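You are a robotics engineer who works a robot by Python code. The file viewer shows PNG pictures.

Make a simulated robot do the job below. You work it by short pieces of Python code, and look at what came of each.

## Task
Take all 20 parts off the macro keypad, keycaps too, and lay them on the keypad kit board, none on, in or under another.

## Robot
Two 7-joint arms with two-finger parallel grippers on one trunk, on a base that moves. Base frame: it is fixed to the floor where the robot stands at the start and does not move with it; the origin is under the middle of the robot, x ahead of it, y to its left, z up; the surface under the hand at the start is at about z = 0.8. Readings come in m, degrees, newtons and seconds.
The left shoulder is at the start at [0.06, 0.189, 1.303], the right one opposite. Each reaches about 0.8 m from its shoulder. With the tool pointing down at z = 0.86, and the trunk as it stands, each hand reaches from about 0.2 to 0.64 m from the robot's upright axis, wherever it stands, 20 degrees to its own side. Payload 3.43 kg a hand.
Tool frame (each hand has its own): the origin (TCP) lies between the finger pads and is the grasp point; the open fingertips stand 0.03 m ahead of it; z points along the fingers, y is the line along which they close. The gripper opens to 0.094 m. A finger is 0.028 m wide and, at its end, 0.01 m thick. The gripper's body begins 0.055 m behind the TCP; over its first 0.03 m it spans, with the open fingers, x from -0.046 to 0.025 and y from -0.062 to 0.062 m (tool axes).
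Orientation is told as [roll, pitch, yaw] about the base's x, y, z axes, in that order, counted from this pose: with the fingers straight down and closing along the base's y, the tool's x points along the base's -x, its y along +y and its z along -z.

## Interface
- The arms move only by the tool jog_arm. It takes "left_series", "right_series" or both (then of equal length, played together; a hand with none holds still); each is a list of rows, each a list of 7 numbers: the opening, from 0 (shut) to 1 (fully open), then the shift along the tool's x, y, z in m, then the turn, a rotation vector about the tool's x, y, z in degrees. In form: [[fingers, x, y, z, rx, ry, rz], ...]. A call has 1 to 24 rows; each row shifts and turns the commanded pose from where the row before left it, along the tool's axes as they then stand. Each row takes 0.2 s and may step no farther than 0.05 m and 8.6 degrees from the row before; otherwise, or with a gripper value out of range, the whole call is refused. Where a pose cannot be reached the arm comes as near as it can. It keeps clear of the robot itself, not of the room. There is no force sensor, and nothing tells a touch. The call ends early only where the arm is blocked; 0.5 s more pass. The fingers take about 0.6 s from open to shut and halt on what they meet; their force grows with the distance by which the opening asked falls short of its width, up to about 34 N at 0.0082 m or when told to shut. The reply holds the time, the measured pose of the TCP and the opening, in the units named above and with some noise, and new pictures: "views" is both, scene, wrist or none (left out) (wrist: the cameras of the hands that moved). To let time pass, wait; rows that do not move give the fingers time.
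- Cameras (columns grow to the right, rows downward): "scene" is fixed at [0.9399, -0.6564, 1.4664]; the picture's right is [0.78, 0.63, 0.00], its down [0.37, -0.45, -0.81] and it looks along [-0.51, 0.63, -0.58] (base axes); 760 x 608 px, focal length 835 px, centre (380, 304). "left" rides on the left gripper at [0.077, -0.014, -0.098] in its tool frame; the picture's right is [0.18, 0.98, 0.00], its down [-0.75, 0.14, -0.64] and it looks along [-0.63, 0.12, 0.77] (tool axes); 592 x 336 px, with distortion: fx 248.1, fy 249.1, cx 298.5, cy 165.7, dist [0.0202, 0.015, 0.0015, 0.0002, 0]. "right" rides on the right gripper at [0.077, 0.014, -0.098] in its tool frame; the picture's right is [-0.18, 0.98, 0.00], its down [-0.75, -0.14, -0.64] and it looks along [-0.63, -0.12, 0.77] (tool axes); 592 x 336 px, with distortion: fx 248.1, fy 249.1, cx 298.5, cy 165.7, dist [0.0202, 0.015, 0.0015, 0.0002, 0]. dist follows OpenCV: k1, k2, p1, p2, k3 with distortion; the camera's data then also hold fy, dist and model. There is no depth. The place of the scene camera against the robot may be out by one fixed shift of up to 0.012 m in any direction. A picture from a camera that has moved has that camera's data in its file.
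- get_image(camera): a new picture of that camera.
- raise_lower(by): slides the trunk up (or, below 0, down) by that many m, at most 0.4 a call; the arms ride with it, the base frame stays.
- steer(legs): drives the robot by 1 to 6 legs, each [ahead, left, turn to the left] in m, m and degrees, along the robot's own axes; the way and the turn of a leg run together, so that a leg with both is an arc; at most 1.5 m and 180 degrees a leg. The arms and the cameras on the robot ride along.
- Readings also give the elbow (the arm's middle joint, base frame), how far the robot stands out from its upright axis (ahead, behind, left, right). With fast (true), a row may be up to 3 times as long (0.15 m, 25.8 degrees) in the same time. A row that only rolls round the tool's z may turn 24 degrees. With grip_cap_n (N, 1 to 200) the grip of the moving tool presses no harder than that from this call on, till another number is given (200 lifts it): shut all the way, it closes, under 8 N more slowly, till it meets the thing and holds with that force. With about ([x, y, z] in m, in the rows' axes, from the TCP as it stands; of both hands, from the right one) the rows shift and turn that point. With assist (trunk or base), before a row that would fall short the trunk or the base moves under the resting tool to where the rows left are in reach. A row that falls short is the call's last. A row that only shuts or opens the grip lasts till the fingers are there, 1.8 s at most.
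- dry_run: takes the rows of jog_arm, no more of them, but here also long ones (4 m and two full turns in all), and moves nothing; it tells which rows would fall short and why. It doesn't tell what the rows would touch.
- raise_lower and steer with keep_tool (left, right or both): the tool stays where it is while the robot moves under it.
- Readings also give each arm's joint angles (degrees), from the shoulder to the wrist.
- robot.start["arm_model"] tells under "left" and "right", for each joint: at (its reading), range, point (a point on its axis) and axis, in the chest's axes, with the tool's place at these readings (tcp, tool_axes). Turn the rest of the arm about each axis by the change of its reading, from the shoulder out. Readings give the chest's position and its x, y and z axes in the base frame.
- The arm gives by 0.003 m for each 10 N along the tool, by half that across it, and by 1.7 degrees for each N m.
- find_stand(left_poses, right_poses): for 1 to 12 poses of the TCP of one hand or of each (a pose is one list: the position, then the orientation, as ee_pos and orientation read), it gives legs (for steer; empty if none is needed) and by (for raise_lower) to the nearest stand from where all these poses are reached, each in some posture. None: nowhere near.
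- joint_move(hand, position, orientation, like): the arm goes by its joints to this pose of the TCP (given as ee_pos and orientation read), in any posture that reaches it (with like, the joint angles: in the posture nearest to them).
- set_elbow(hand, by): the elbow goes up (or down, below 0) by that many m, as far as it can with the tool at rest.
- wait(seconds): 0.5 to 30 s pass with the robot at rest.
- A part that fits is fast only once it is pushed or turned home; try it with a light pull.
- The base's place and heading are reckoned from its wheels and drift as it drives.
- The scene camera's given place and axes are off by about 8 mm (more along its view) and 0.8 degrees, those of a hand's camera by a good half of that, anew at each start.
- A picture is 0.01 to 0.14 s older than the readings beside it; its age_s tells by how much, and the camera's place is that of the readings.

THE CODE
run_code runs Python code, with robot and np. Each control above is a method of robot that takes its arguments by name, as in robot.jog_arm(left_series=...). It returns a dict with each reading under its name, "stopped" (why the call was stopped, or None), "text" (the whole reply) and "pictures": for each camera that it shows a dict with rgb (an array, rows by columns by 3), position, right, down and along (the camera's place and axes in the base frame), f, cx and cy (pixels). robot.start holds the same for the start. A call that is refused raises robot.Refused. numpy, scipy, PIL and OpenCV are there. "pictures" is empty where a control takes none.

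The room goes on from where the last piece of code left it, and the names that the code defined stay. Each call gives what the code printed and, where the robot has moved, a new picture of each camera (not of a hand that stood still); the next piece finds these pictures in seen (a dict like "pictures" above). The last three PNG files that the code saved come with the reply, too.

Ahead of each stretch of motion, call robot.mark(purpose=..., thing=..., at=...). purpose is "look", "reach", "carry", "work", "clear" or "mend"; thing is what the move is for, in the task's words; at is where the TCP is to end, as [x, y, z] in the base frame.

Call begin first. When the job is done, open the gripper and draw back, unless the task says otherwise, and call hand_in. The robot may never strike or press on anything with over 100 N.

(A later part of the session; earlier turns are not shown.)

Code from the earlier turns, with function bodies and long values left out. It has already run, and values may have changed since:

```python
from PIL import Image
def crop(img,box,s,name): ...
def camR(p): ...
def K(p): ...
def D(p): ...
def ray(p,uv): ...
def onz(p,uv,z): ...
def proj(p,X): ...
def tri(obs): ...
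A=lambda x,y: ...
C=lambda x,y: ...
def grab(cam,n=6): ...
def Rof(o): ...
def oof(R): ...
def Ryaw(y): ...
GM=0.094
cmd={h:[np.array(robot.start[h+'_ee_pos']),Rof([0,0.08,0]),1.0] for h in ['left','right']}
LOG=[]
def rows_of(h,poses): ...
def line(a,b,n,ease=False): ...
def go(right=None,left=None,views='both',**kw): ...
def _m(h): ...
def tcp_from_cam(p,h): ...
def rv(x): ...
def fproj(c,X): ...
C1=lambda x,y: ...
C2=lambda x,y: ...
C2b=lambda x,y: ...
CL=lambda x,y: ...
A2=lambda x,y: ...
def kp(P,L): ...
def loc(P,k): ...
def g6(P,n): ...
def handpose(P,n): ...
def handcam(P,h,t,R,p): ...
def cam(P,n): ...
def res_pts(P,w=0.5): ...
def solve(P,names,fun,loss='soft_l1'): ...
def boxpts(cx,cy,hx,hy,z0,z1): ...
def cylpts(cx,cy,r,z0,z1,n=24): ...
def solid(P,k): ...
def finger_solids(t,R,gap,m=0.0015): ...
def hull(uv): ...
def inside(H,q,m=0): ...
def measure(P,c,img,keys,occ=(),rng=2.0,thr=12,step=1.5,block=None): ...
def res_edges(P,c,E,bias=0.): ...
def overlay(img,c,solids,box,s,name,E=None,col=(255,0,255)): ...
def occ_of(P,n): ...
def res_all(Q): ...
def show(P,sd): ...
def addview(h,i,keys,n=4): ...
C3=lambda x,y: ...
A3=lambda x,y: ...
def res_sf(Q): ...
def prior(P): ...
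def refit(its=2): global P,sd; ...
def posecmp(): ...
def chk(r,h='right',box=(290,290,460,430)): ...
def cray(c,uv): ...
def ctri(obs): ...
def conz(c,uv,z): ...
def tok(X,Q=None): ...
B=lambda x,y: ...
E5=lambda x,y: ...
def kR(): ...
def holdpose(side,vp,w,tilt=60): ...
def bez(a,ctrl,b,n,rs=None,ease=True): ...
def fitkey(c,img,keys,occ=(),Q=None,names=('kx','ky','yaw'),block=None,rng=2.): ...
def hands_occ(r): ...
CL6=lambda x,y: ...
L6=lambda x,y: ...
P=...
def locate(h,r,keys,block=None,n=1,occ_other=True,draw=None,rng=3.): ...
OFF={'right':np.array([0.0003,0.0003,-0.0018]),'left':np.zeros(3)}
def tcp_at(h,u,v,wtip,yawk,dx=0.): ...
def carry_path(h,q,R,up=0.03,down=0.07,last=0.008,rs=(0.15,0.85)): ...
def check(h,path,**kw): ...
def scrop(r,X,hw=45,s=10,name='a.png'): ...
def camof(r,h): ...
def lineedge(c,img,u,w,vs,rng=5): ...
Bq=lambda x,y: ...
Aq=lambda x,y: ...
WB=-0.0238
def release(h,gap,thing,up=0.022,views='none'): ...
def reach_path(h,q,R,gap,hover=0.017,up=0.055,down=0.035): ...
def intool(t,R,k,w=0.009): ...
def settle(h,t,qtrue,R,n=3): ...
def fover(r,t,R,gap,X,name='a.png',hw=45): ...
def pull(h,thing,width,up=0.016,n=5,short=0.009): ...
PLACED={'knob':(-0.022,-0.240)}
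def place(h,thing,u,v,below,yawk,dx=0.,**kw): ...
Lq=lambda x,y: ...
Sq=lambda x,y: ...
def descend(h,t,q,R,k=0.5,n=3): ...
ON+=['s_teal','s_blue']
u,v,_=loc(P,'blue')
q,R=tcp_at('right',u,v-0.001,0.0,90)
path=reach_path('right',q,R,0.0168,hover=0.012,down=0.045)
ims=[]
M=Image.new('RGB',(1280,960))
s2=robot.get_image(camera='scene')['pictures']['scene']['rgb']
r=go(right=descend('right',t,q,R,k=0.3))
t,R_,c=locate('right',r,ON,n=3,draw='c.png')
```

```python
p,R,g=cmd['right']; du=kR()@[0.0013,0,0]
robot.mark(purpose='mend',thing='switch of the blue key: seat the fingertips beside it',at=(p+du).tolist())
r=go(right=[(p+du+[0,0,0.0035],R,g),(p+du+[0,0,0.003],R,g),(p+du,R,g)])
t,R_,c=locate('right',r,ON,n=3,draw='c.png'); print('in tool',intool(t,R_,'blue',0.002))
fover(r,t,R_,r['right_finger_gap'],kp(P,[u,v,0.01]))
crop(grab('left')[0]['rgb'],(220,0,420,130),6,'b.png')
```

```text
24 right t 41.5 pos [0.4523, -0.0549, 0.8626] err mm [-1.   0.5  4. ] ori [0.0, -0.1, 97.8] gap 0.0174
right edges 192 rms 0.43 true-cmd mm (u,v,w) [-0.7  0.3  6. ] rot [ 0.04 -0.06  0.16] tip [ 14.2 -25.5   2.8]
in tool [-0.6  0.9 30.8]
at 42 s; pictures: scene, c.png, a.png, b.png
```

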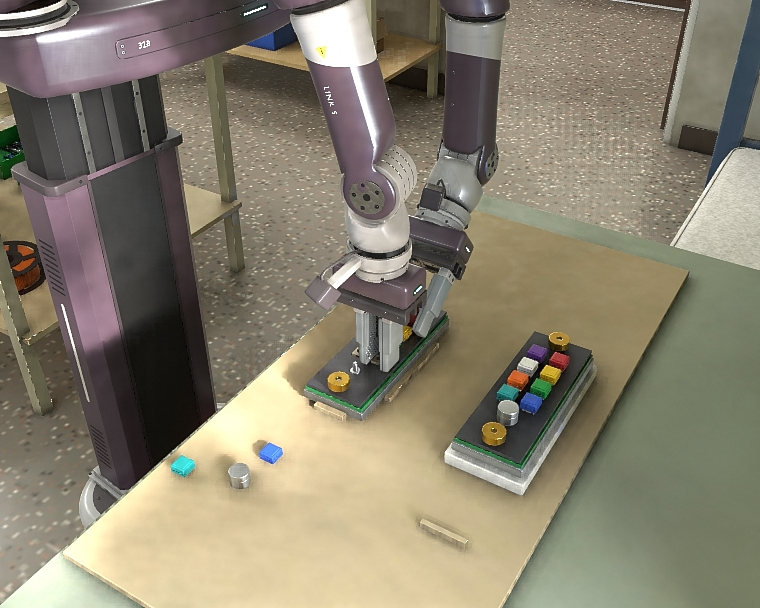

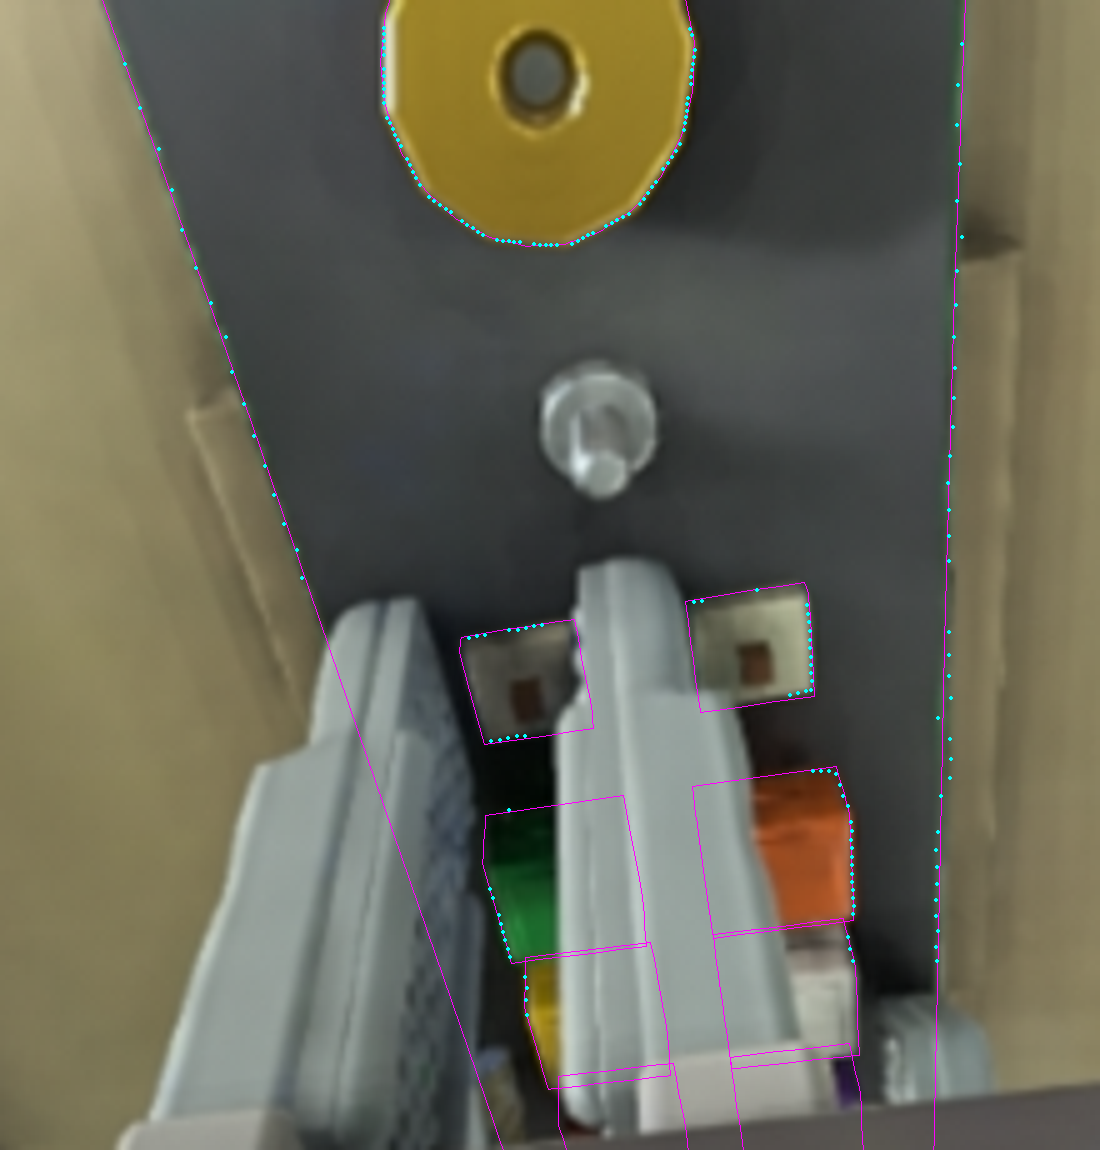

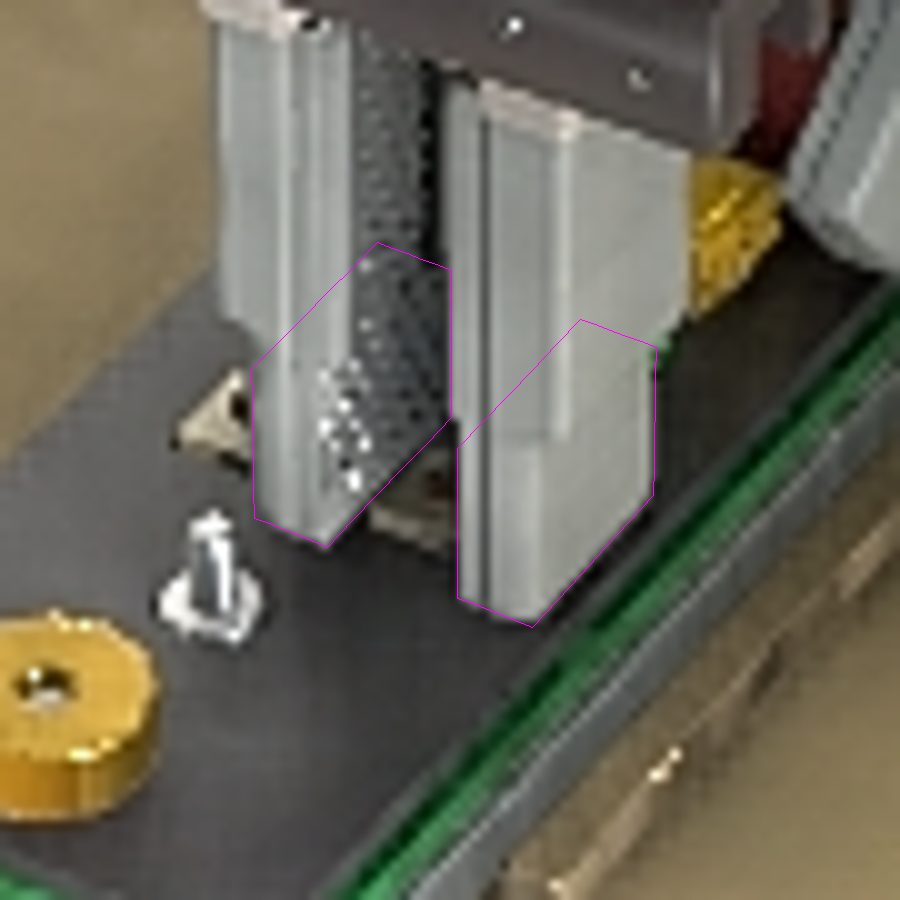

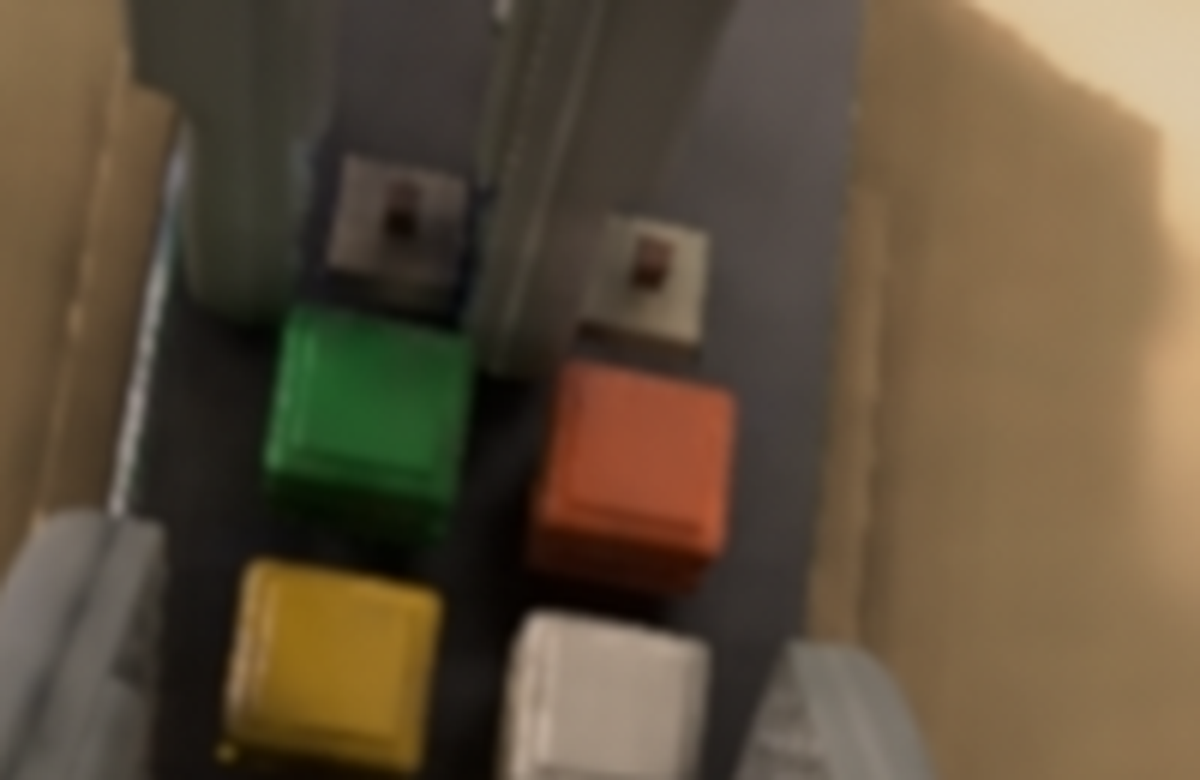

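```python
def pull(h,thing,width,up=0.016,n=5,short=0.009,shift=(0,0,0)):
    p,R,g=cmd[h]; p=p+np.array(shift); gc=max(width-short,0)/GM
    robot.mark(purpose='work',thing=thing+': grip and pull it off',at=(p+[0,0,up]).tolist())
    return go(**{h:[(p,R,gc),(p,R,gc)]+line((p,R,gc),(p+[0,0,up],R,gc),n,ease=True)})
r=pull('right','switch of the blue key',0.0135,up=0.018,n=6,shift=kR()@[-0.0005,0,0.001])
crop(r['pictures']['right']['rgb'],(230,50,370,190),7,'c.png'); scrop(r,kp(P,[u,v,0.01]))
crop(grab('left')[0]['rgb'],(220,0,420,130),6,'b.png')
```

```text
25 right t 43.4 pos [0.4507, -0.055, 0.8796] err mm [-2.1  0.4  2. ] ori [0.0, -0.1, 97.8] gap 0.0048
at 43 s; pictures: scene, right, c.png, a.png, b.png
```

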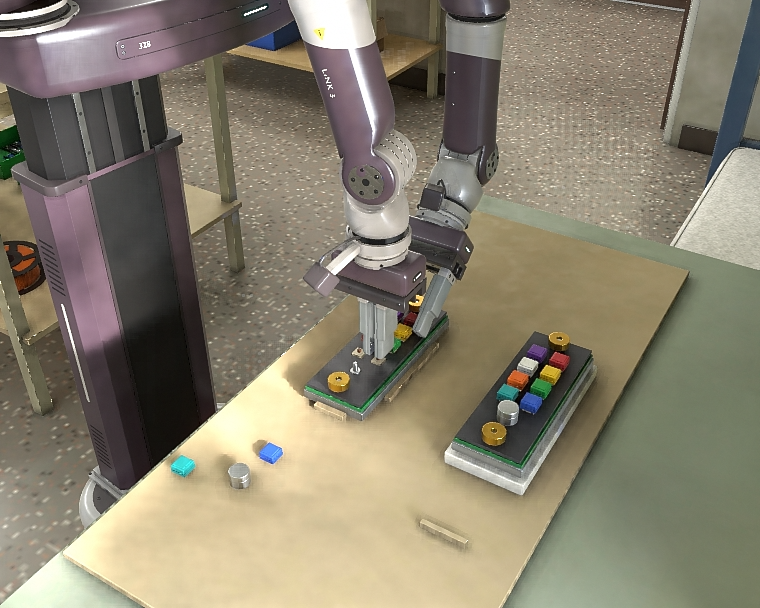

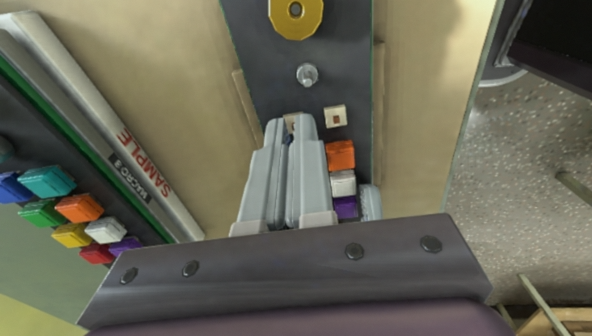

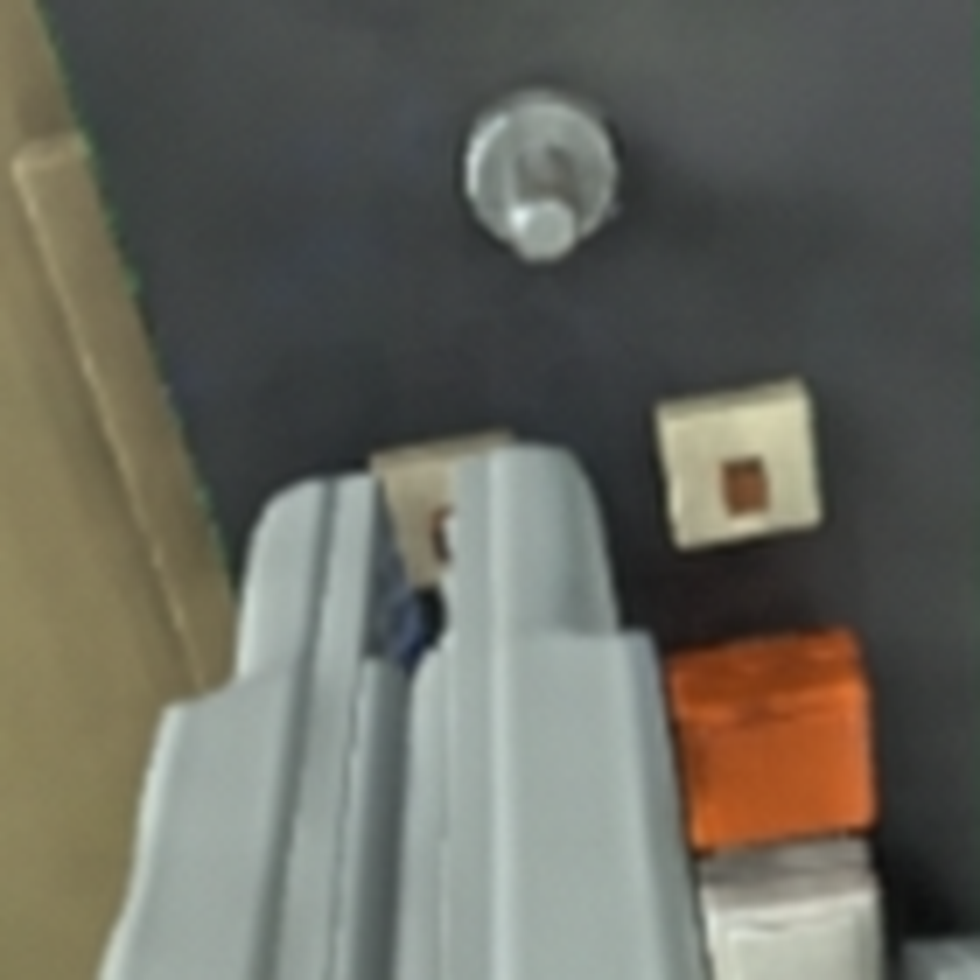

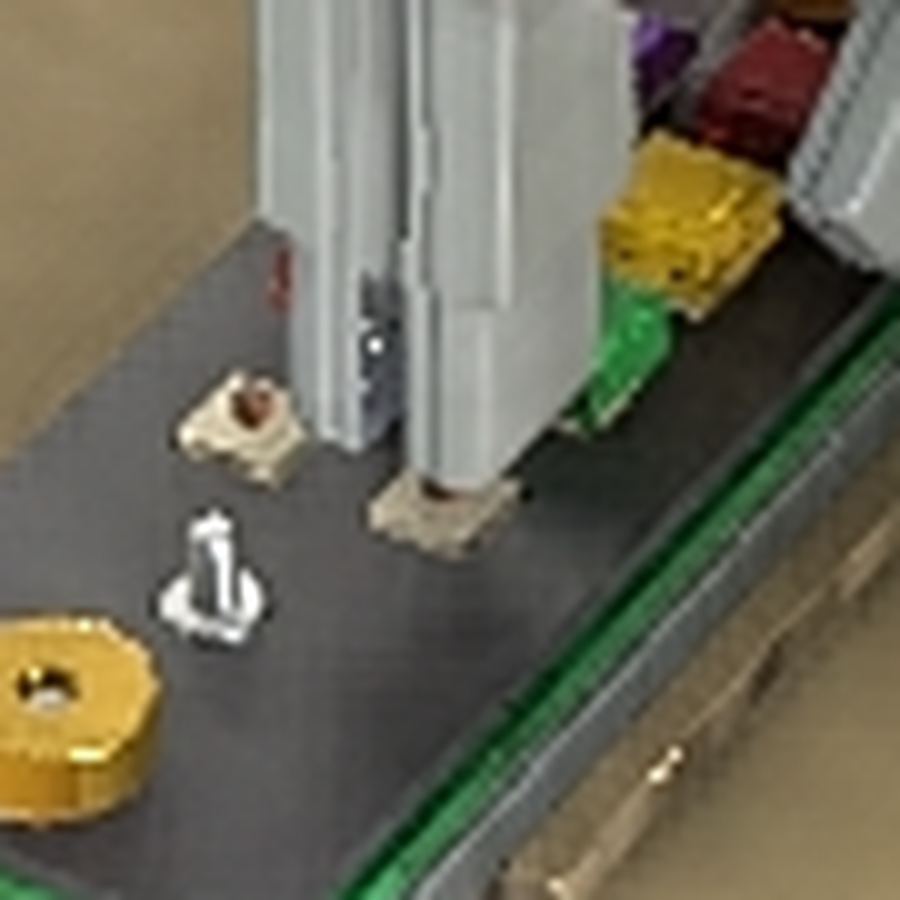

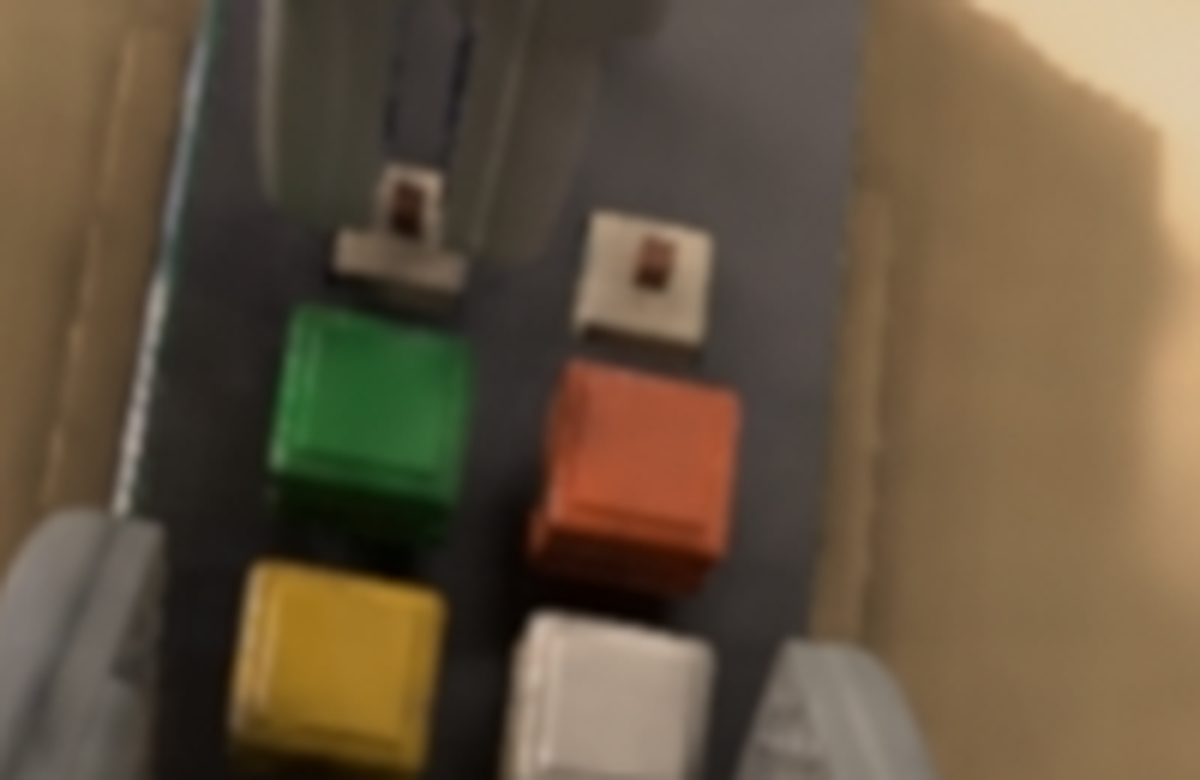

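```python
def enh(img,box,s,name,gam=0.55):
    a=img.astype(float)/255; a=(a**gam*255).clip(0,255).astype(np.uint8); crop(a,box,s,name)
Rp=grab('right',16)[0]; Lp=grab('left',16)[0]
enh(Rp['rgb'],(290,55,380,140),13,'a.png',0.8)
enh(Rp['rgb'],(0,90,180,270),7,'b.png',0.7)
enh(LOG[13]['r']['pictures']['right']['rgb'],(150,10,290,110),10,'c.png',0.7)
```

```text
at 43 s; pictures: a.png, b.png, c.png
```

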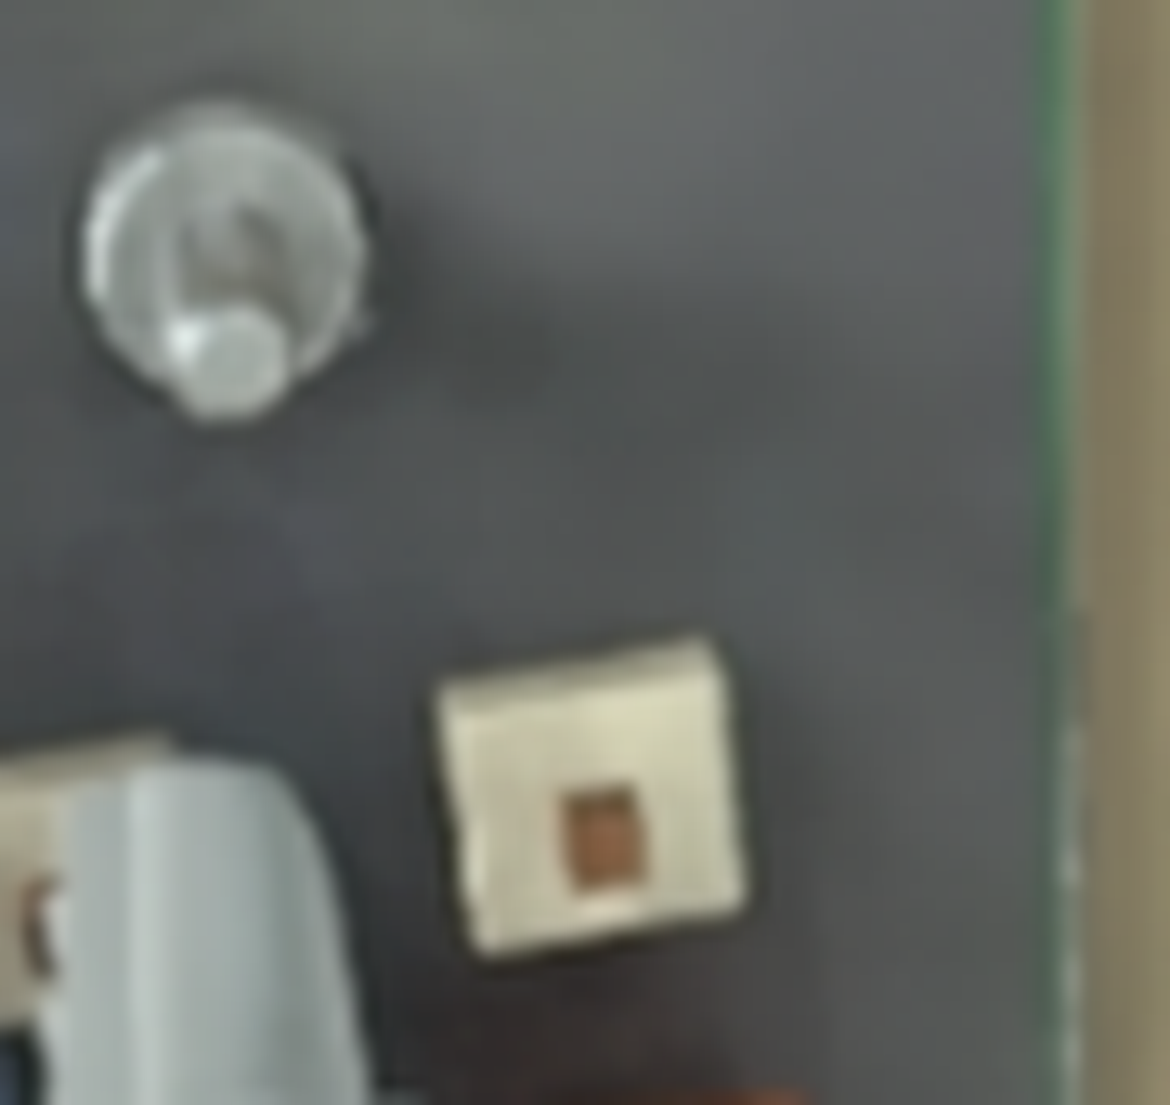

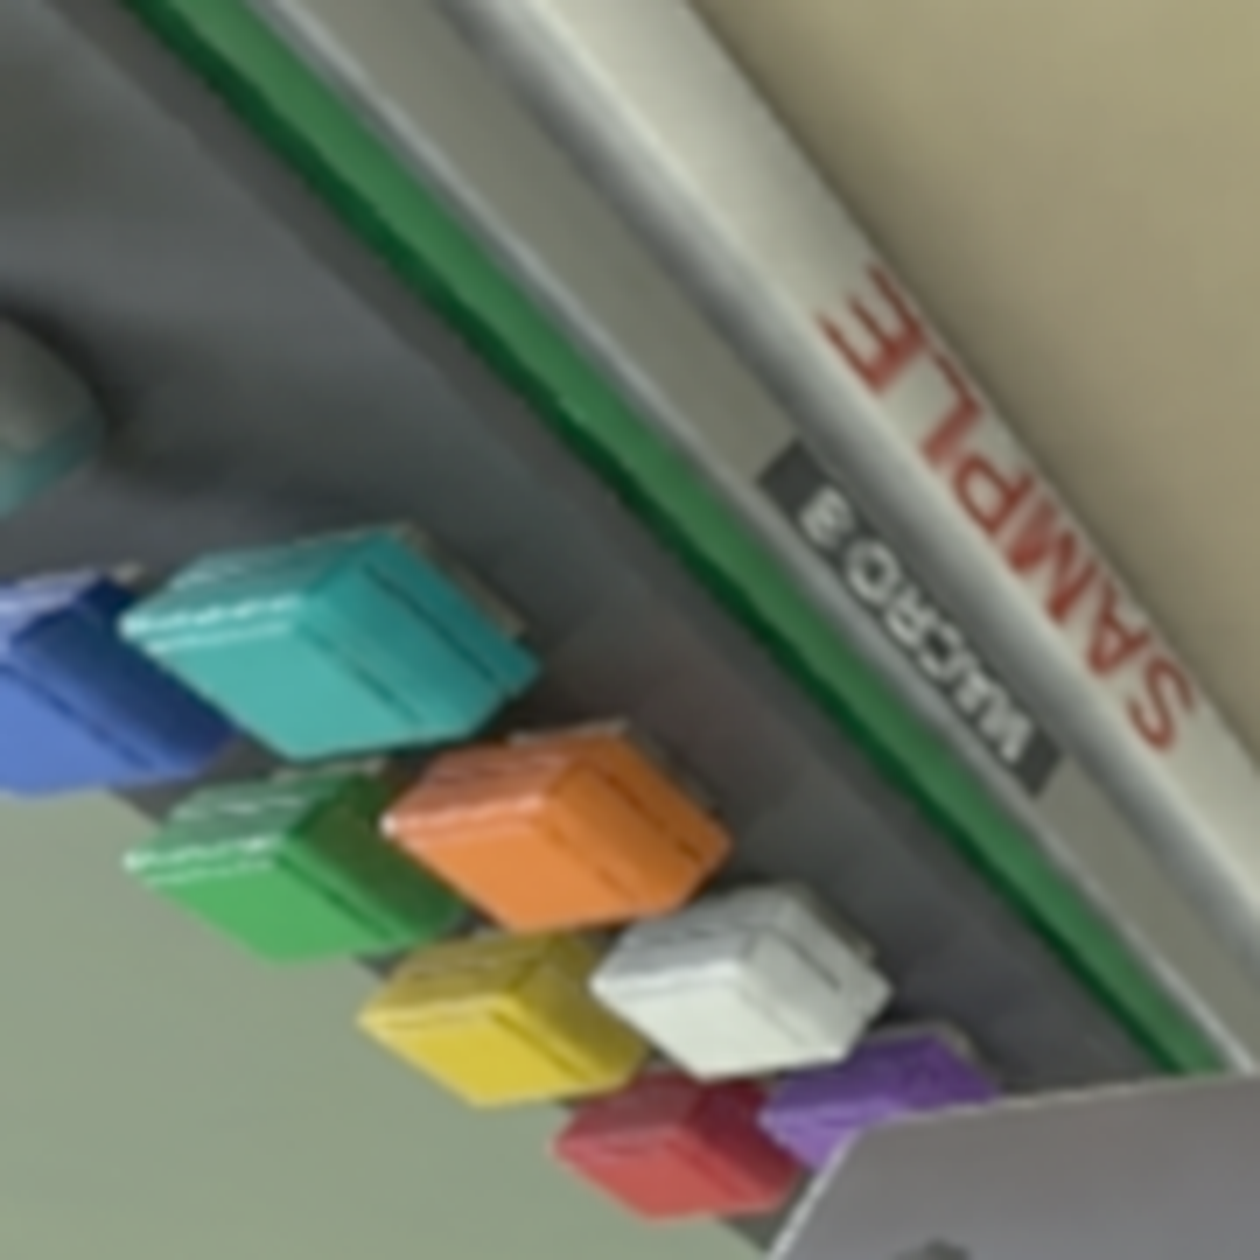

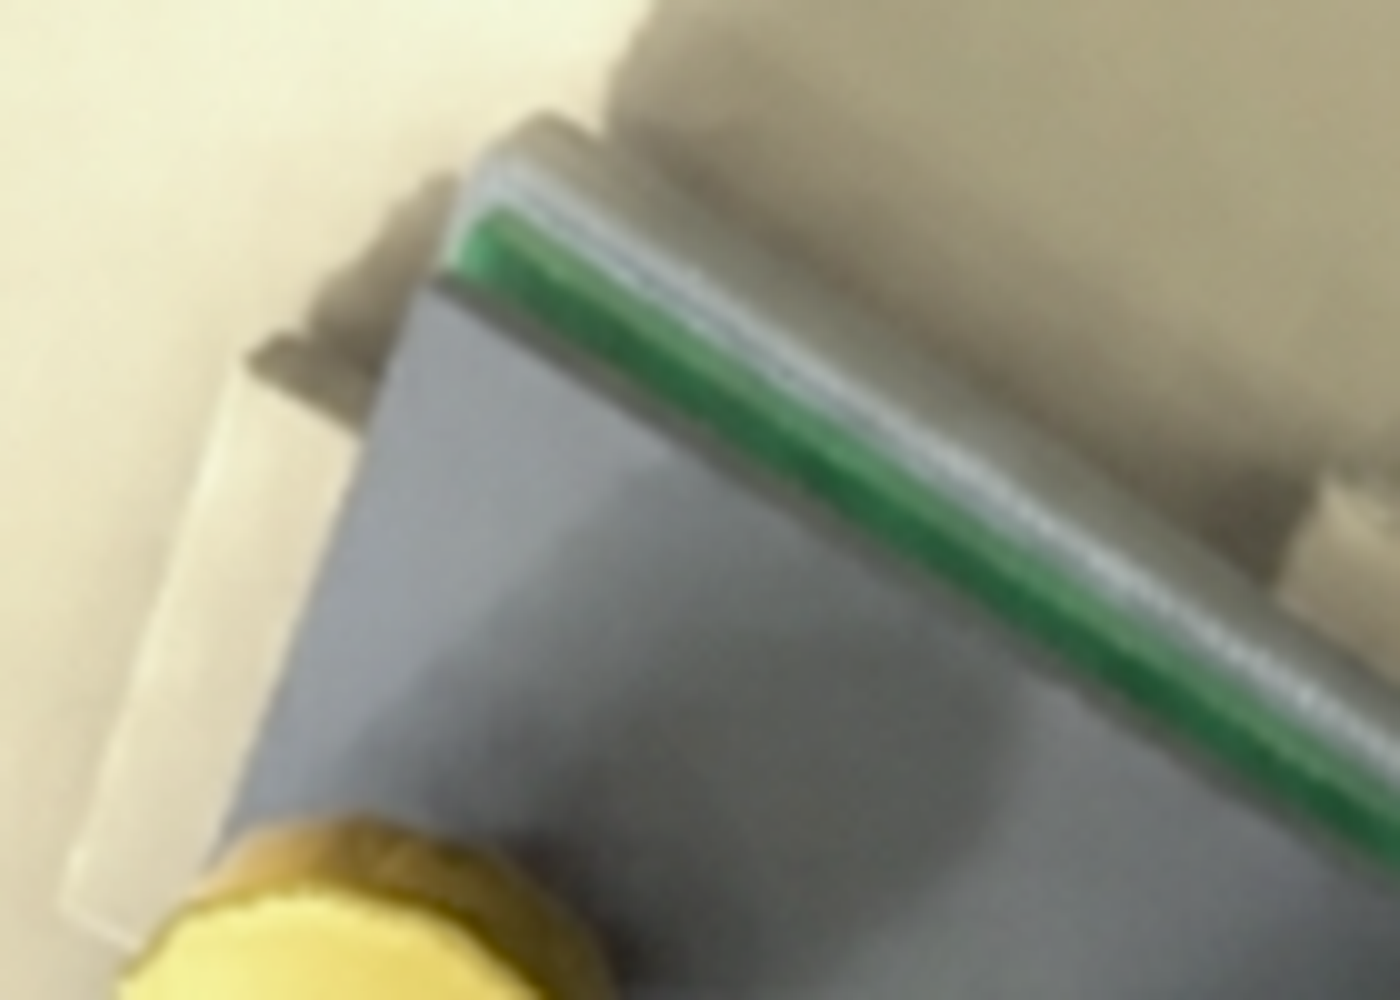

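```python
p,R,g=cmd['right']; q=p-[0,0,0.019]; g1=0.0168/GM
robot.mark(purpose='mend',thing='switch of the blue key: grip it again',at=q.tolist())
r=go(right=[(p-[0,0,.003],R,g1),(p-[0,0,.009],R,g1),(p-[0,0,.015],R,g1),(q,R,g1)])
t,R_,c=locate('right',r,ON,n=3); print('in tool',intool(t,R_,'blue',0.002))
r=go(right=[(q,R,0.0)])
Rp=grab('right',6)[0]
t,R_,c=locate('right',r if 'right' in r['pictures'] else dict(r,pictures={'right':Rp}),ON,n=3); print('in tool',intool(t,R_,'blue',0.002))
enh(Rp['rgb'],(245,90,365,180),10,'c.png',0.7); scrop(r,kp(P,[u,v,0.01]),30,15)
enh(grab('left',8)[0]['rgb'],(240,0,350,80),11,'b.png',0.6)
```

```text
26 right t 44.4 pos [0.4513, -0.0552, 0.865] err mm [-1.5  0.2  6.4] ori [0.0, -0.1, 97.8] gap 0.0166
right edges 186 rms 0.39 true-cmd mm (u,v,w) [-0.2  0.1  6. ] rot [-0.01  0.06  0.14] tip [ 14.1 -25.8   2.8]
in tool [-0.9  0.8 30.8]
27 right t 45.0 pos [0.4513, -0.0553, 0.865] err mm [-1.5  0.1  6.4] ori [0.0, -0.1, 97.8] gap 0.0122
right edges 185 rms 0.41 true-cmd mm (u,v,w) [-0.2 -0.   6.1] rot [0.01 0.08 0.12] tip [ 14.1 -25.9   2.9]
in tool [-1.   0.7 30.9]
at 45 s; pictures: scene, right, c.png, a.png, b.png
```

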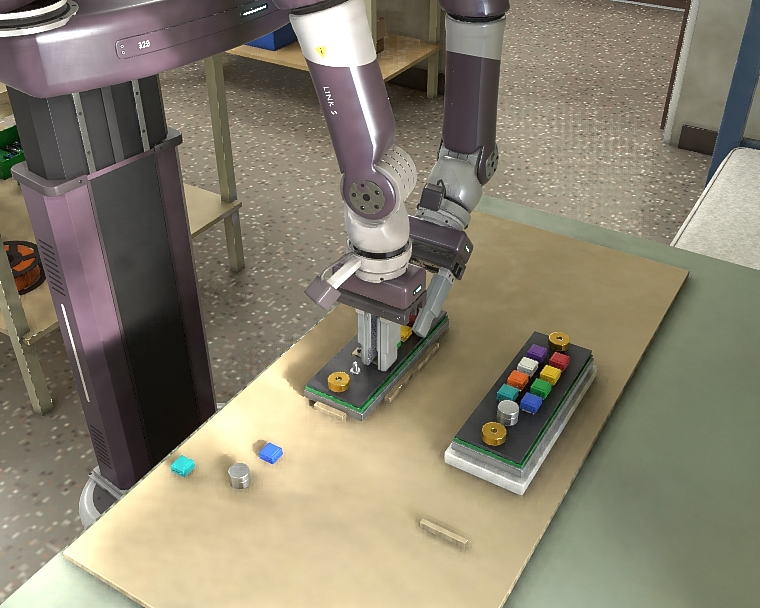

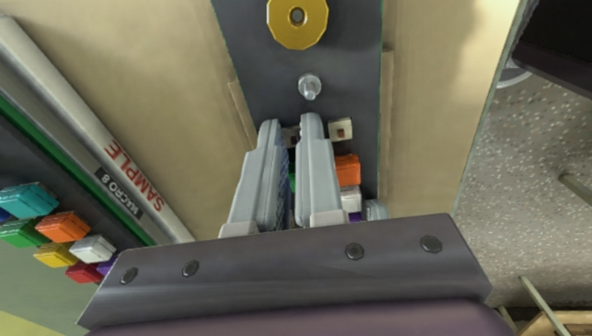

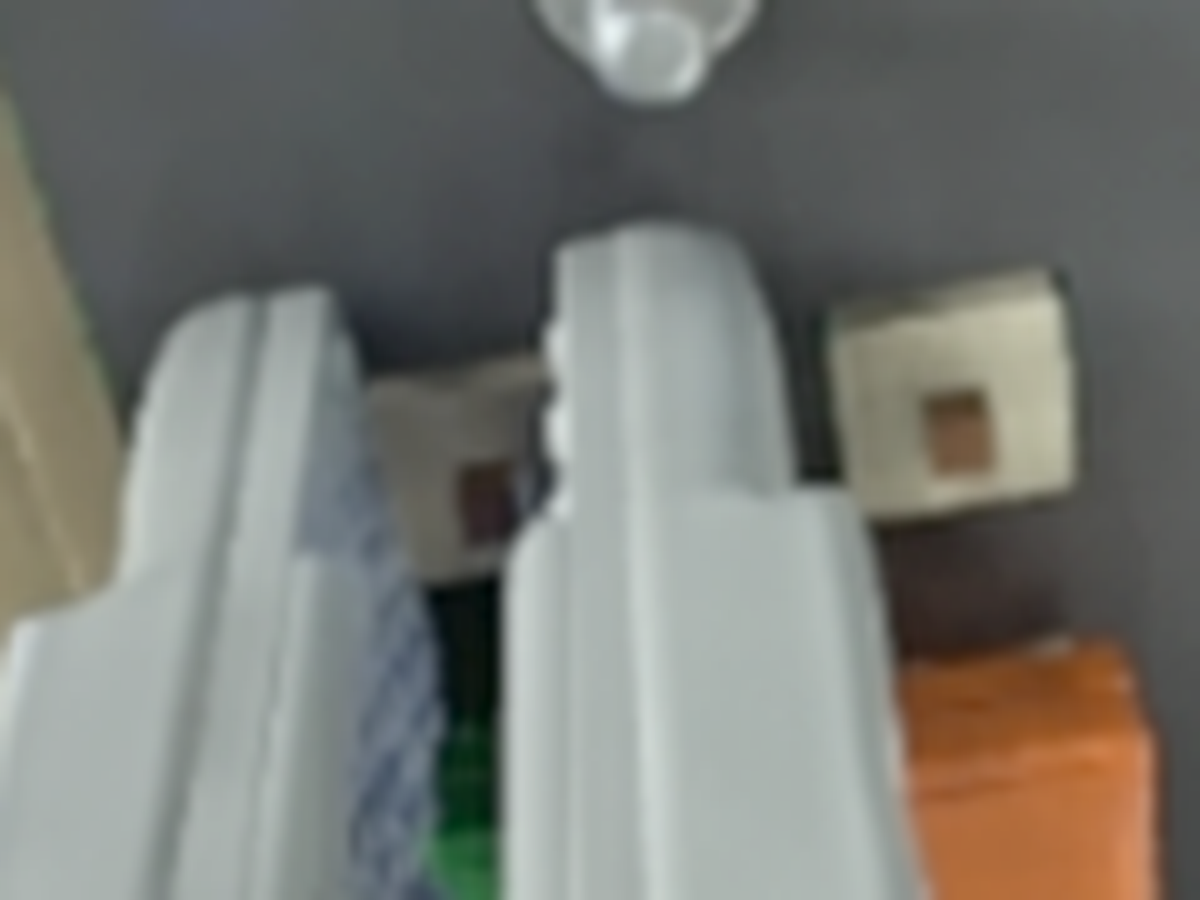

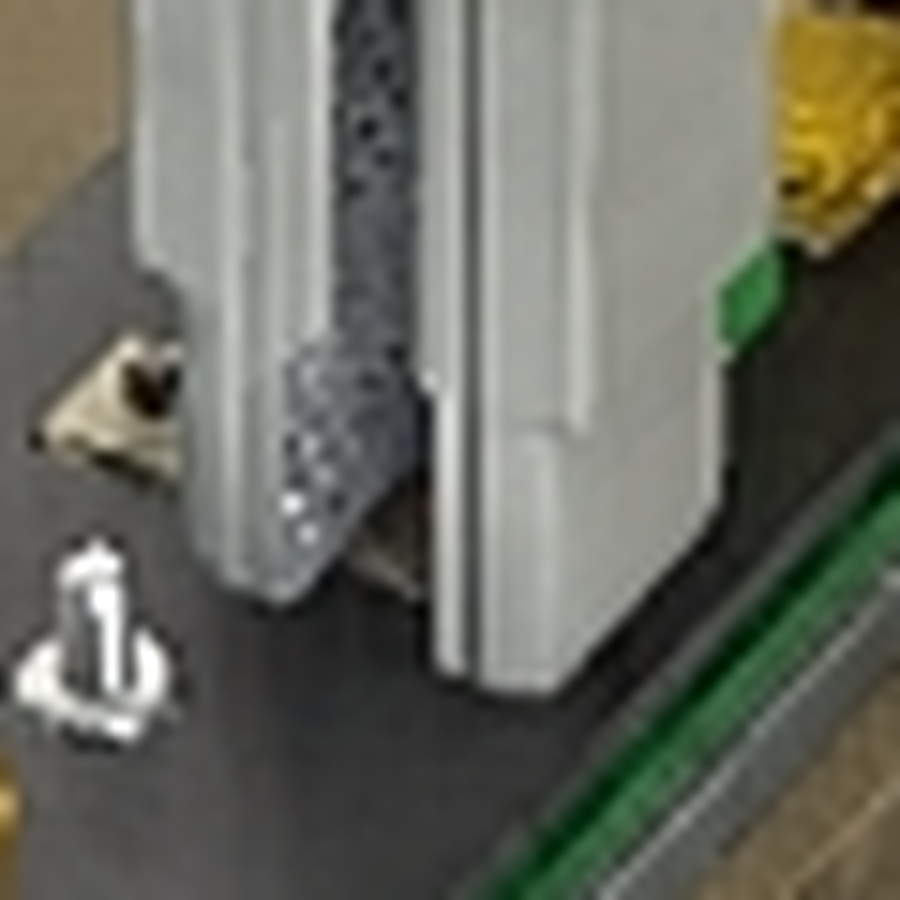

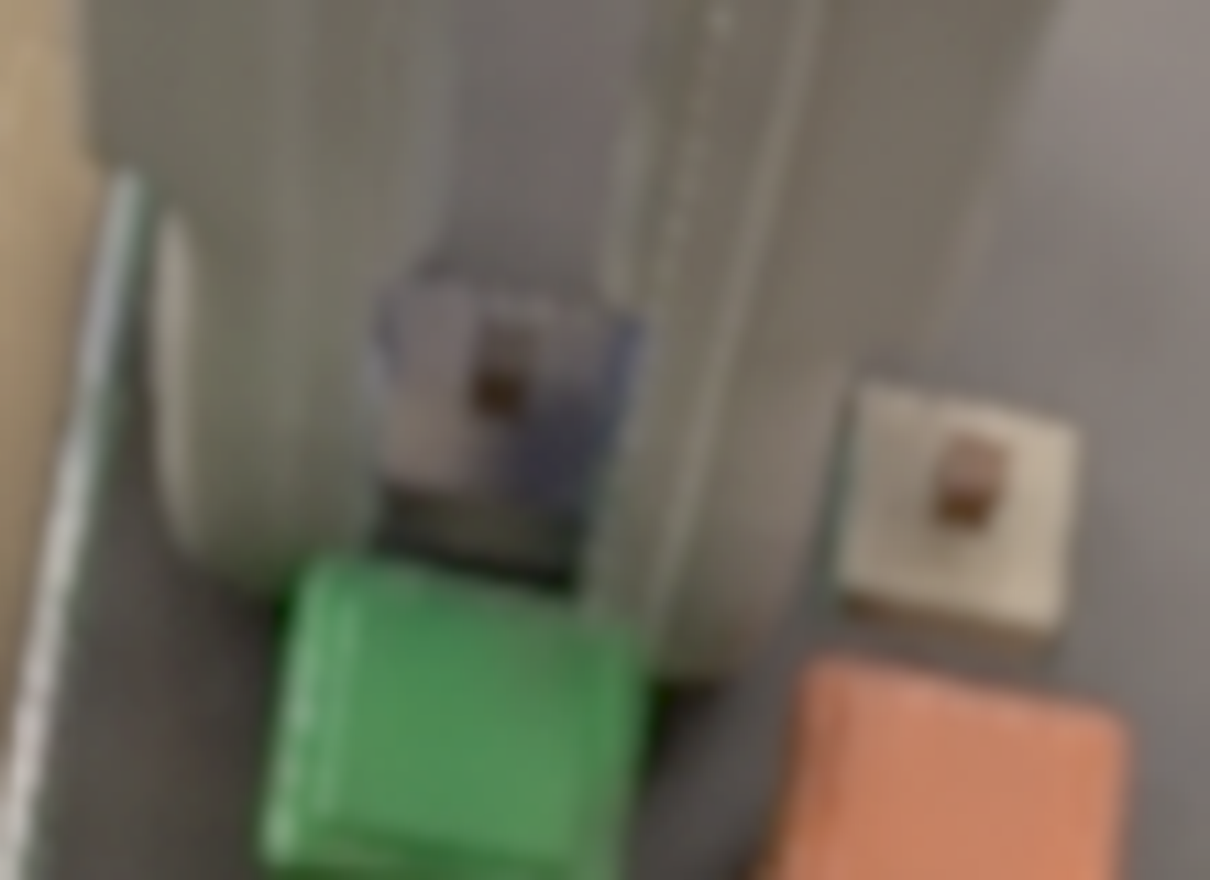

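```python
p,R,g=cmd['right']
robot.mark(purpose='work',thing='switch of the blue key: pull it out',at=(p+[0,0,0.018]).tolist())
r=go(right=line(cmd['right'],(p+[0,0,0.007],R,g),4)); print(r['left_ee_pos'])
Rp=grab('right',6)[0]
t,R_,c=locate('right',dict(r,pictures={'right':Rp}),ON); print('in tool',intool(t,R_,'blue',0.002))
enh(Rp['rgb'],(245,90,365,180),10,'c.png',0.7)
overlay(r['pictures']['scene']['rgb'],cam(P,0),[kp(P,solid(P,k)) for k in ['plate','nutR','nutL']],(290,290,460,430),7,'a.png')
enh(grab('left',8)[0]['rgb'],(240,0,350,80),11,'b.png',0.6)
```

```text
28 right t 46.1 pos [0.4514, -0.0549, 0.8667] err mm [-1.4  0.5  1.1] ori [0.1, -0.1, 97.8] gap 0.0028
[0.4288, 0.0228, 0.8633]
right edges 189 rms 0.46 true-cmd mm (u,v,w) [-1.4 -0.2  2. ] rot [-0.04  0.12  0.33] tip [ 13.  -26.1   5.8]
in tool [-1.1 -0.4 33.8]
at 46 s; pictures: scene, right, c.png, a.png, b.png
```

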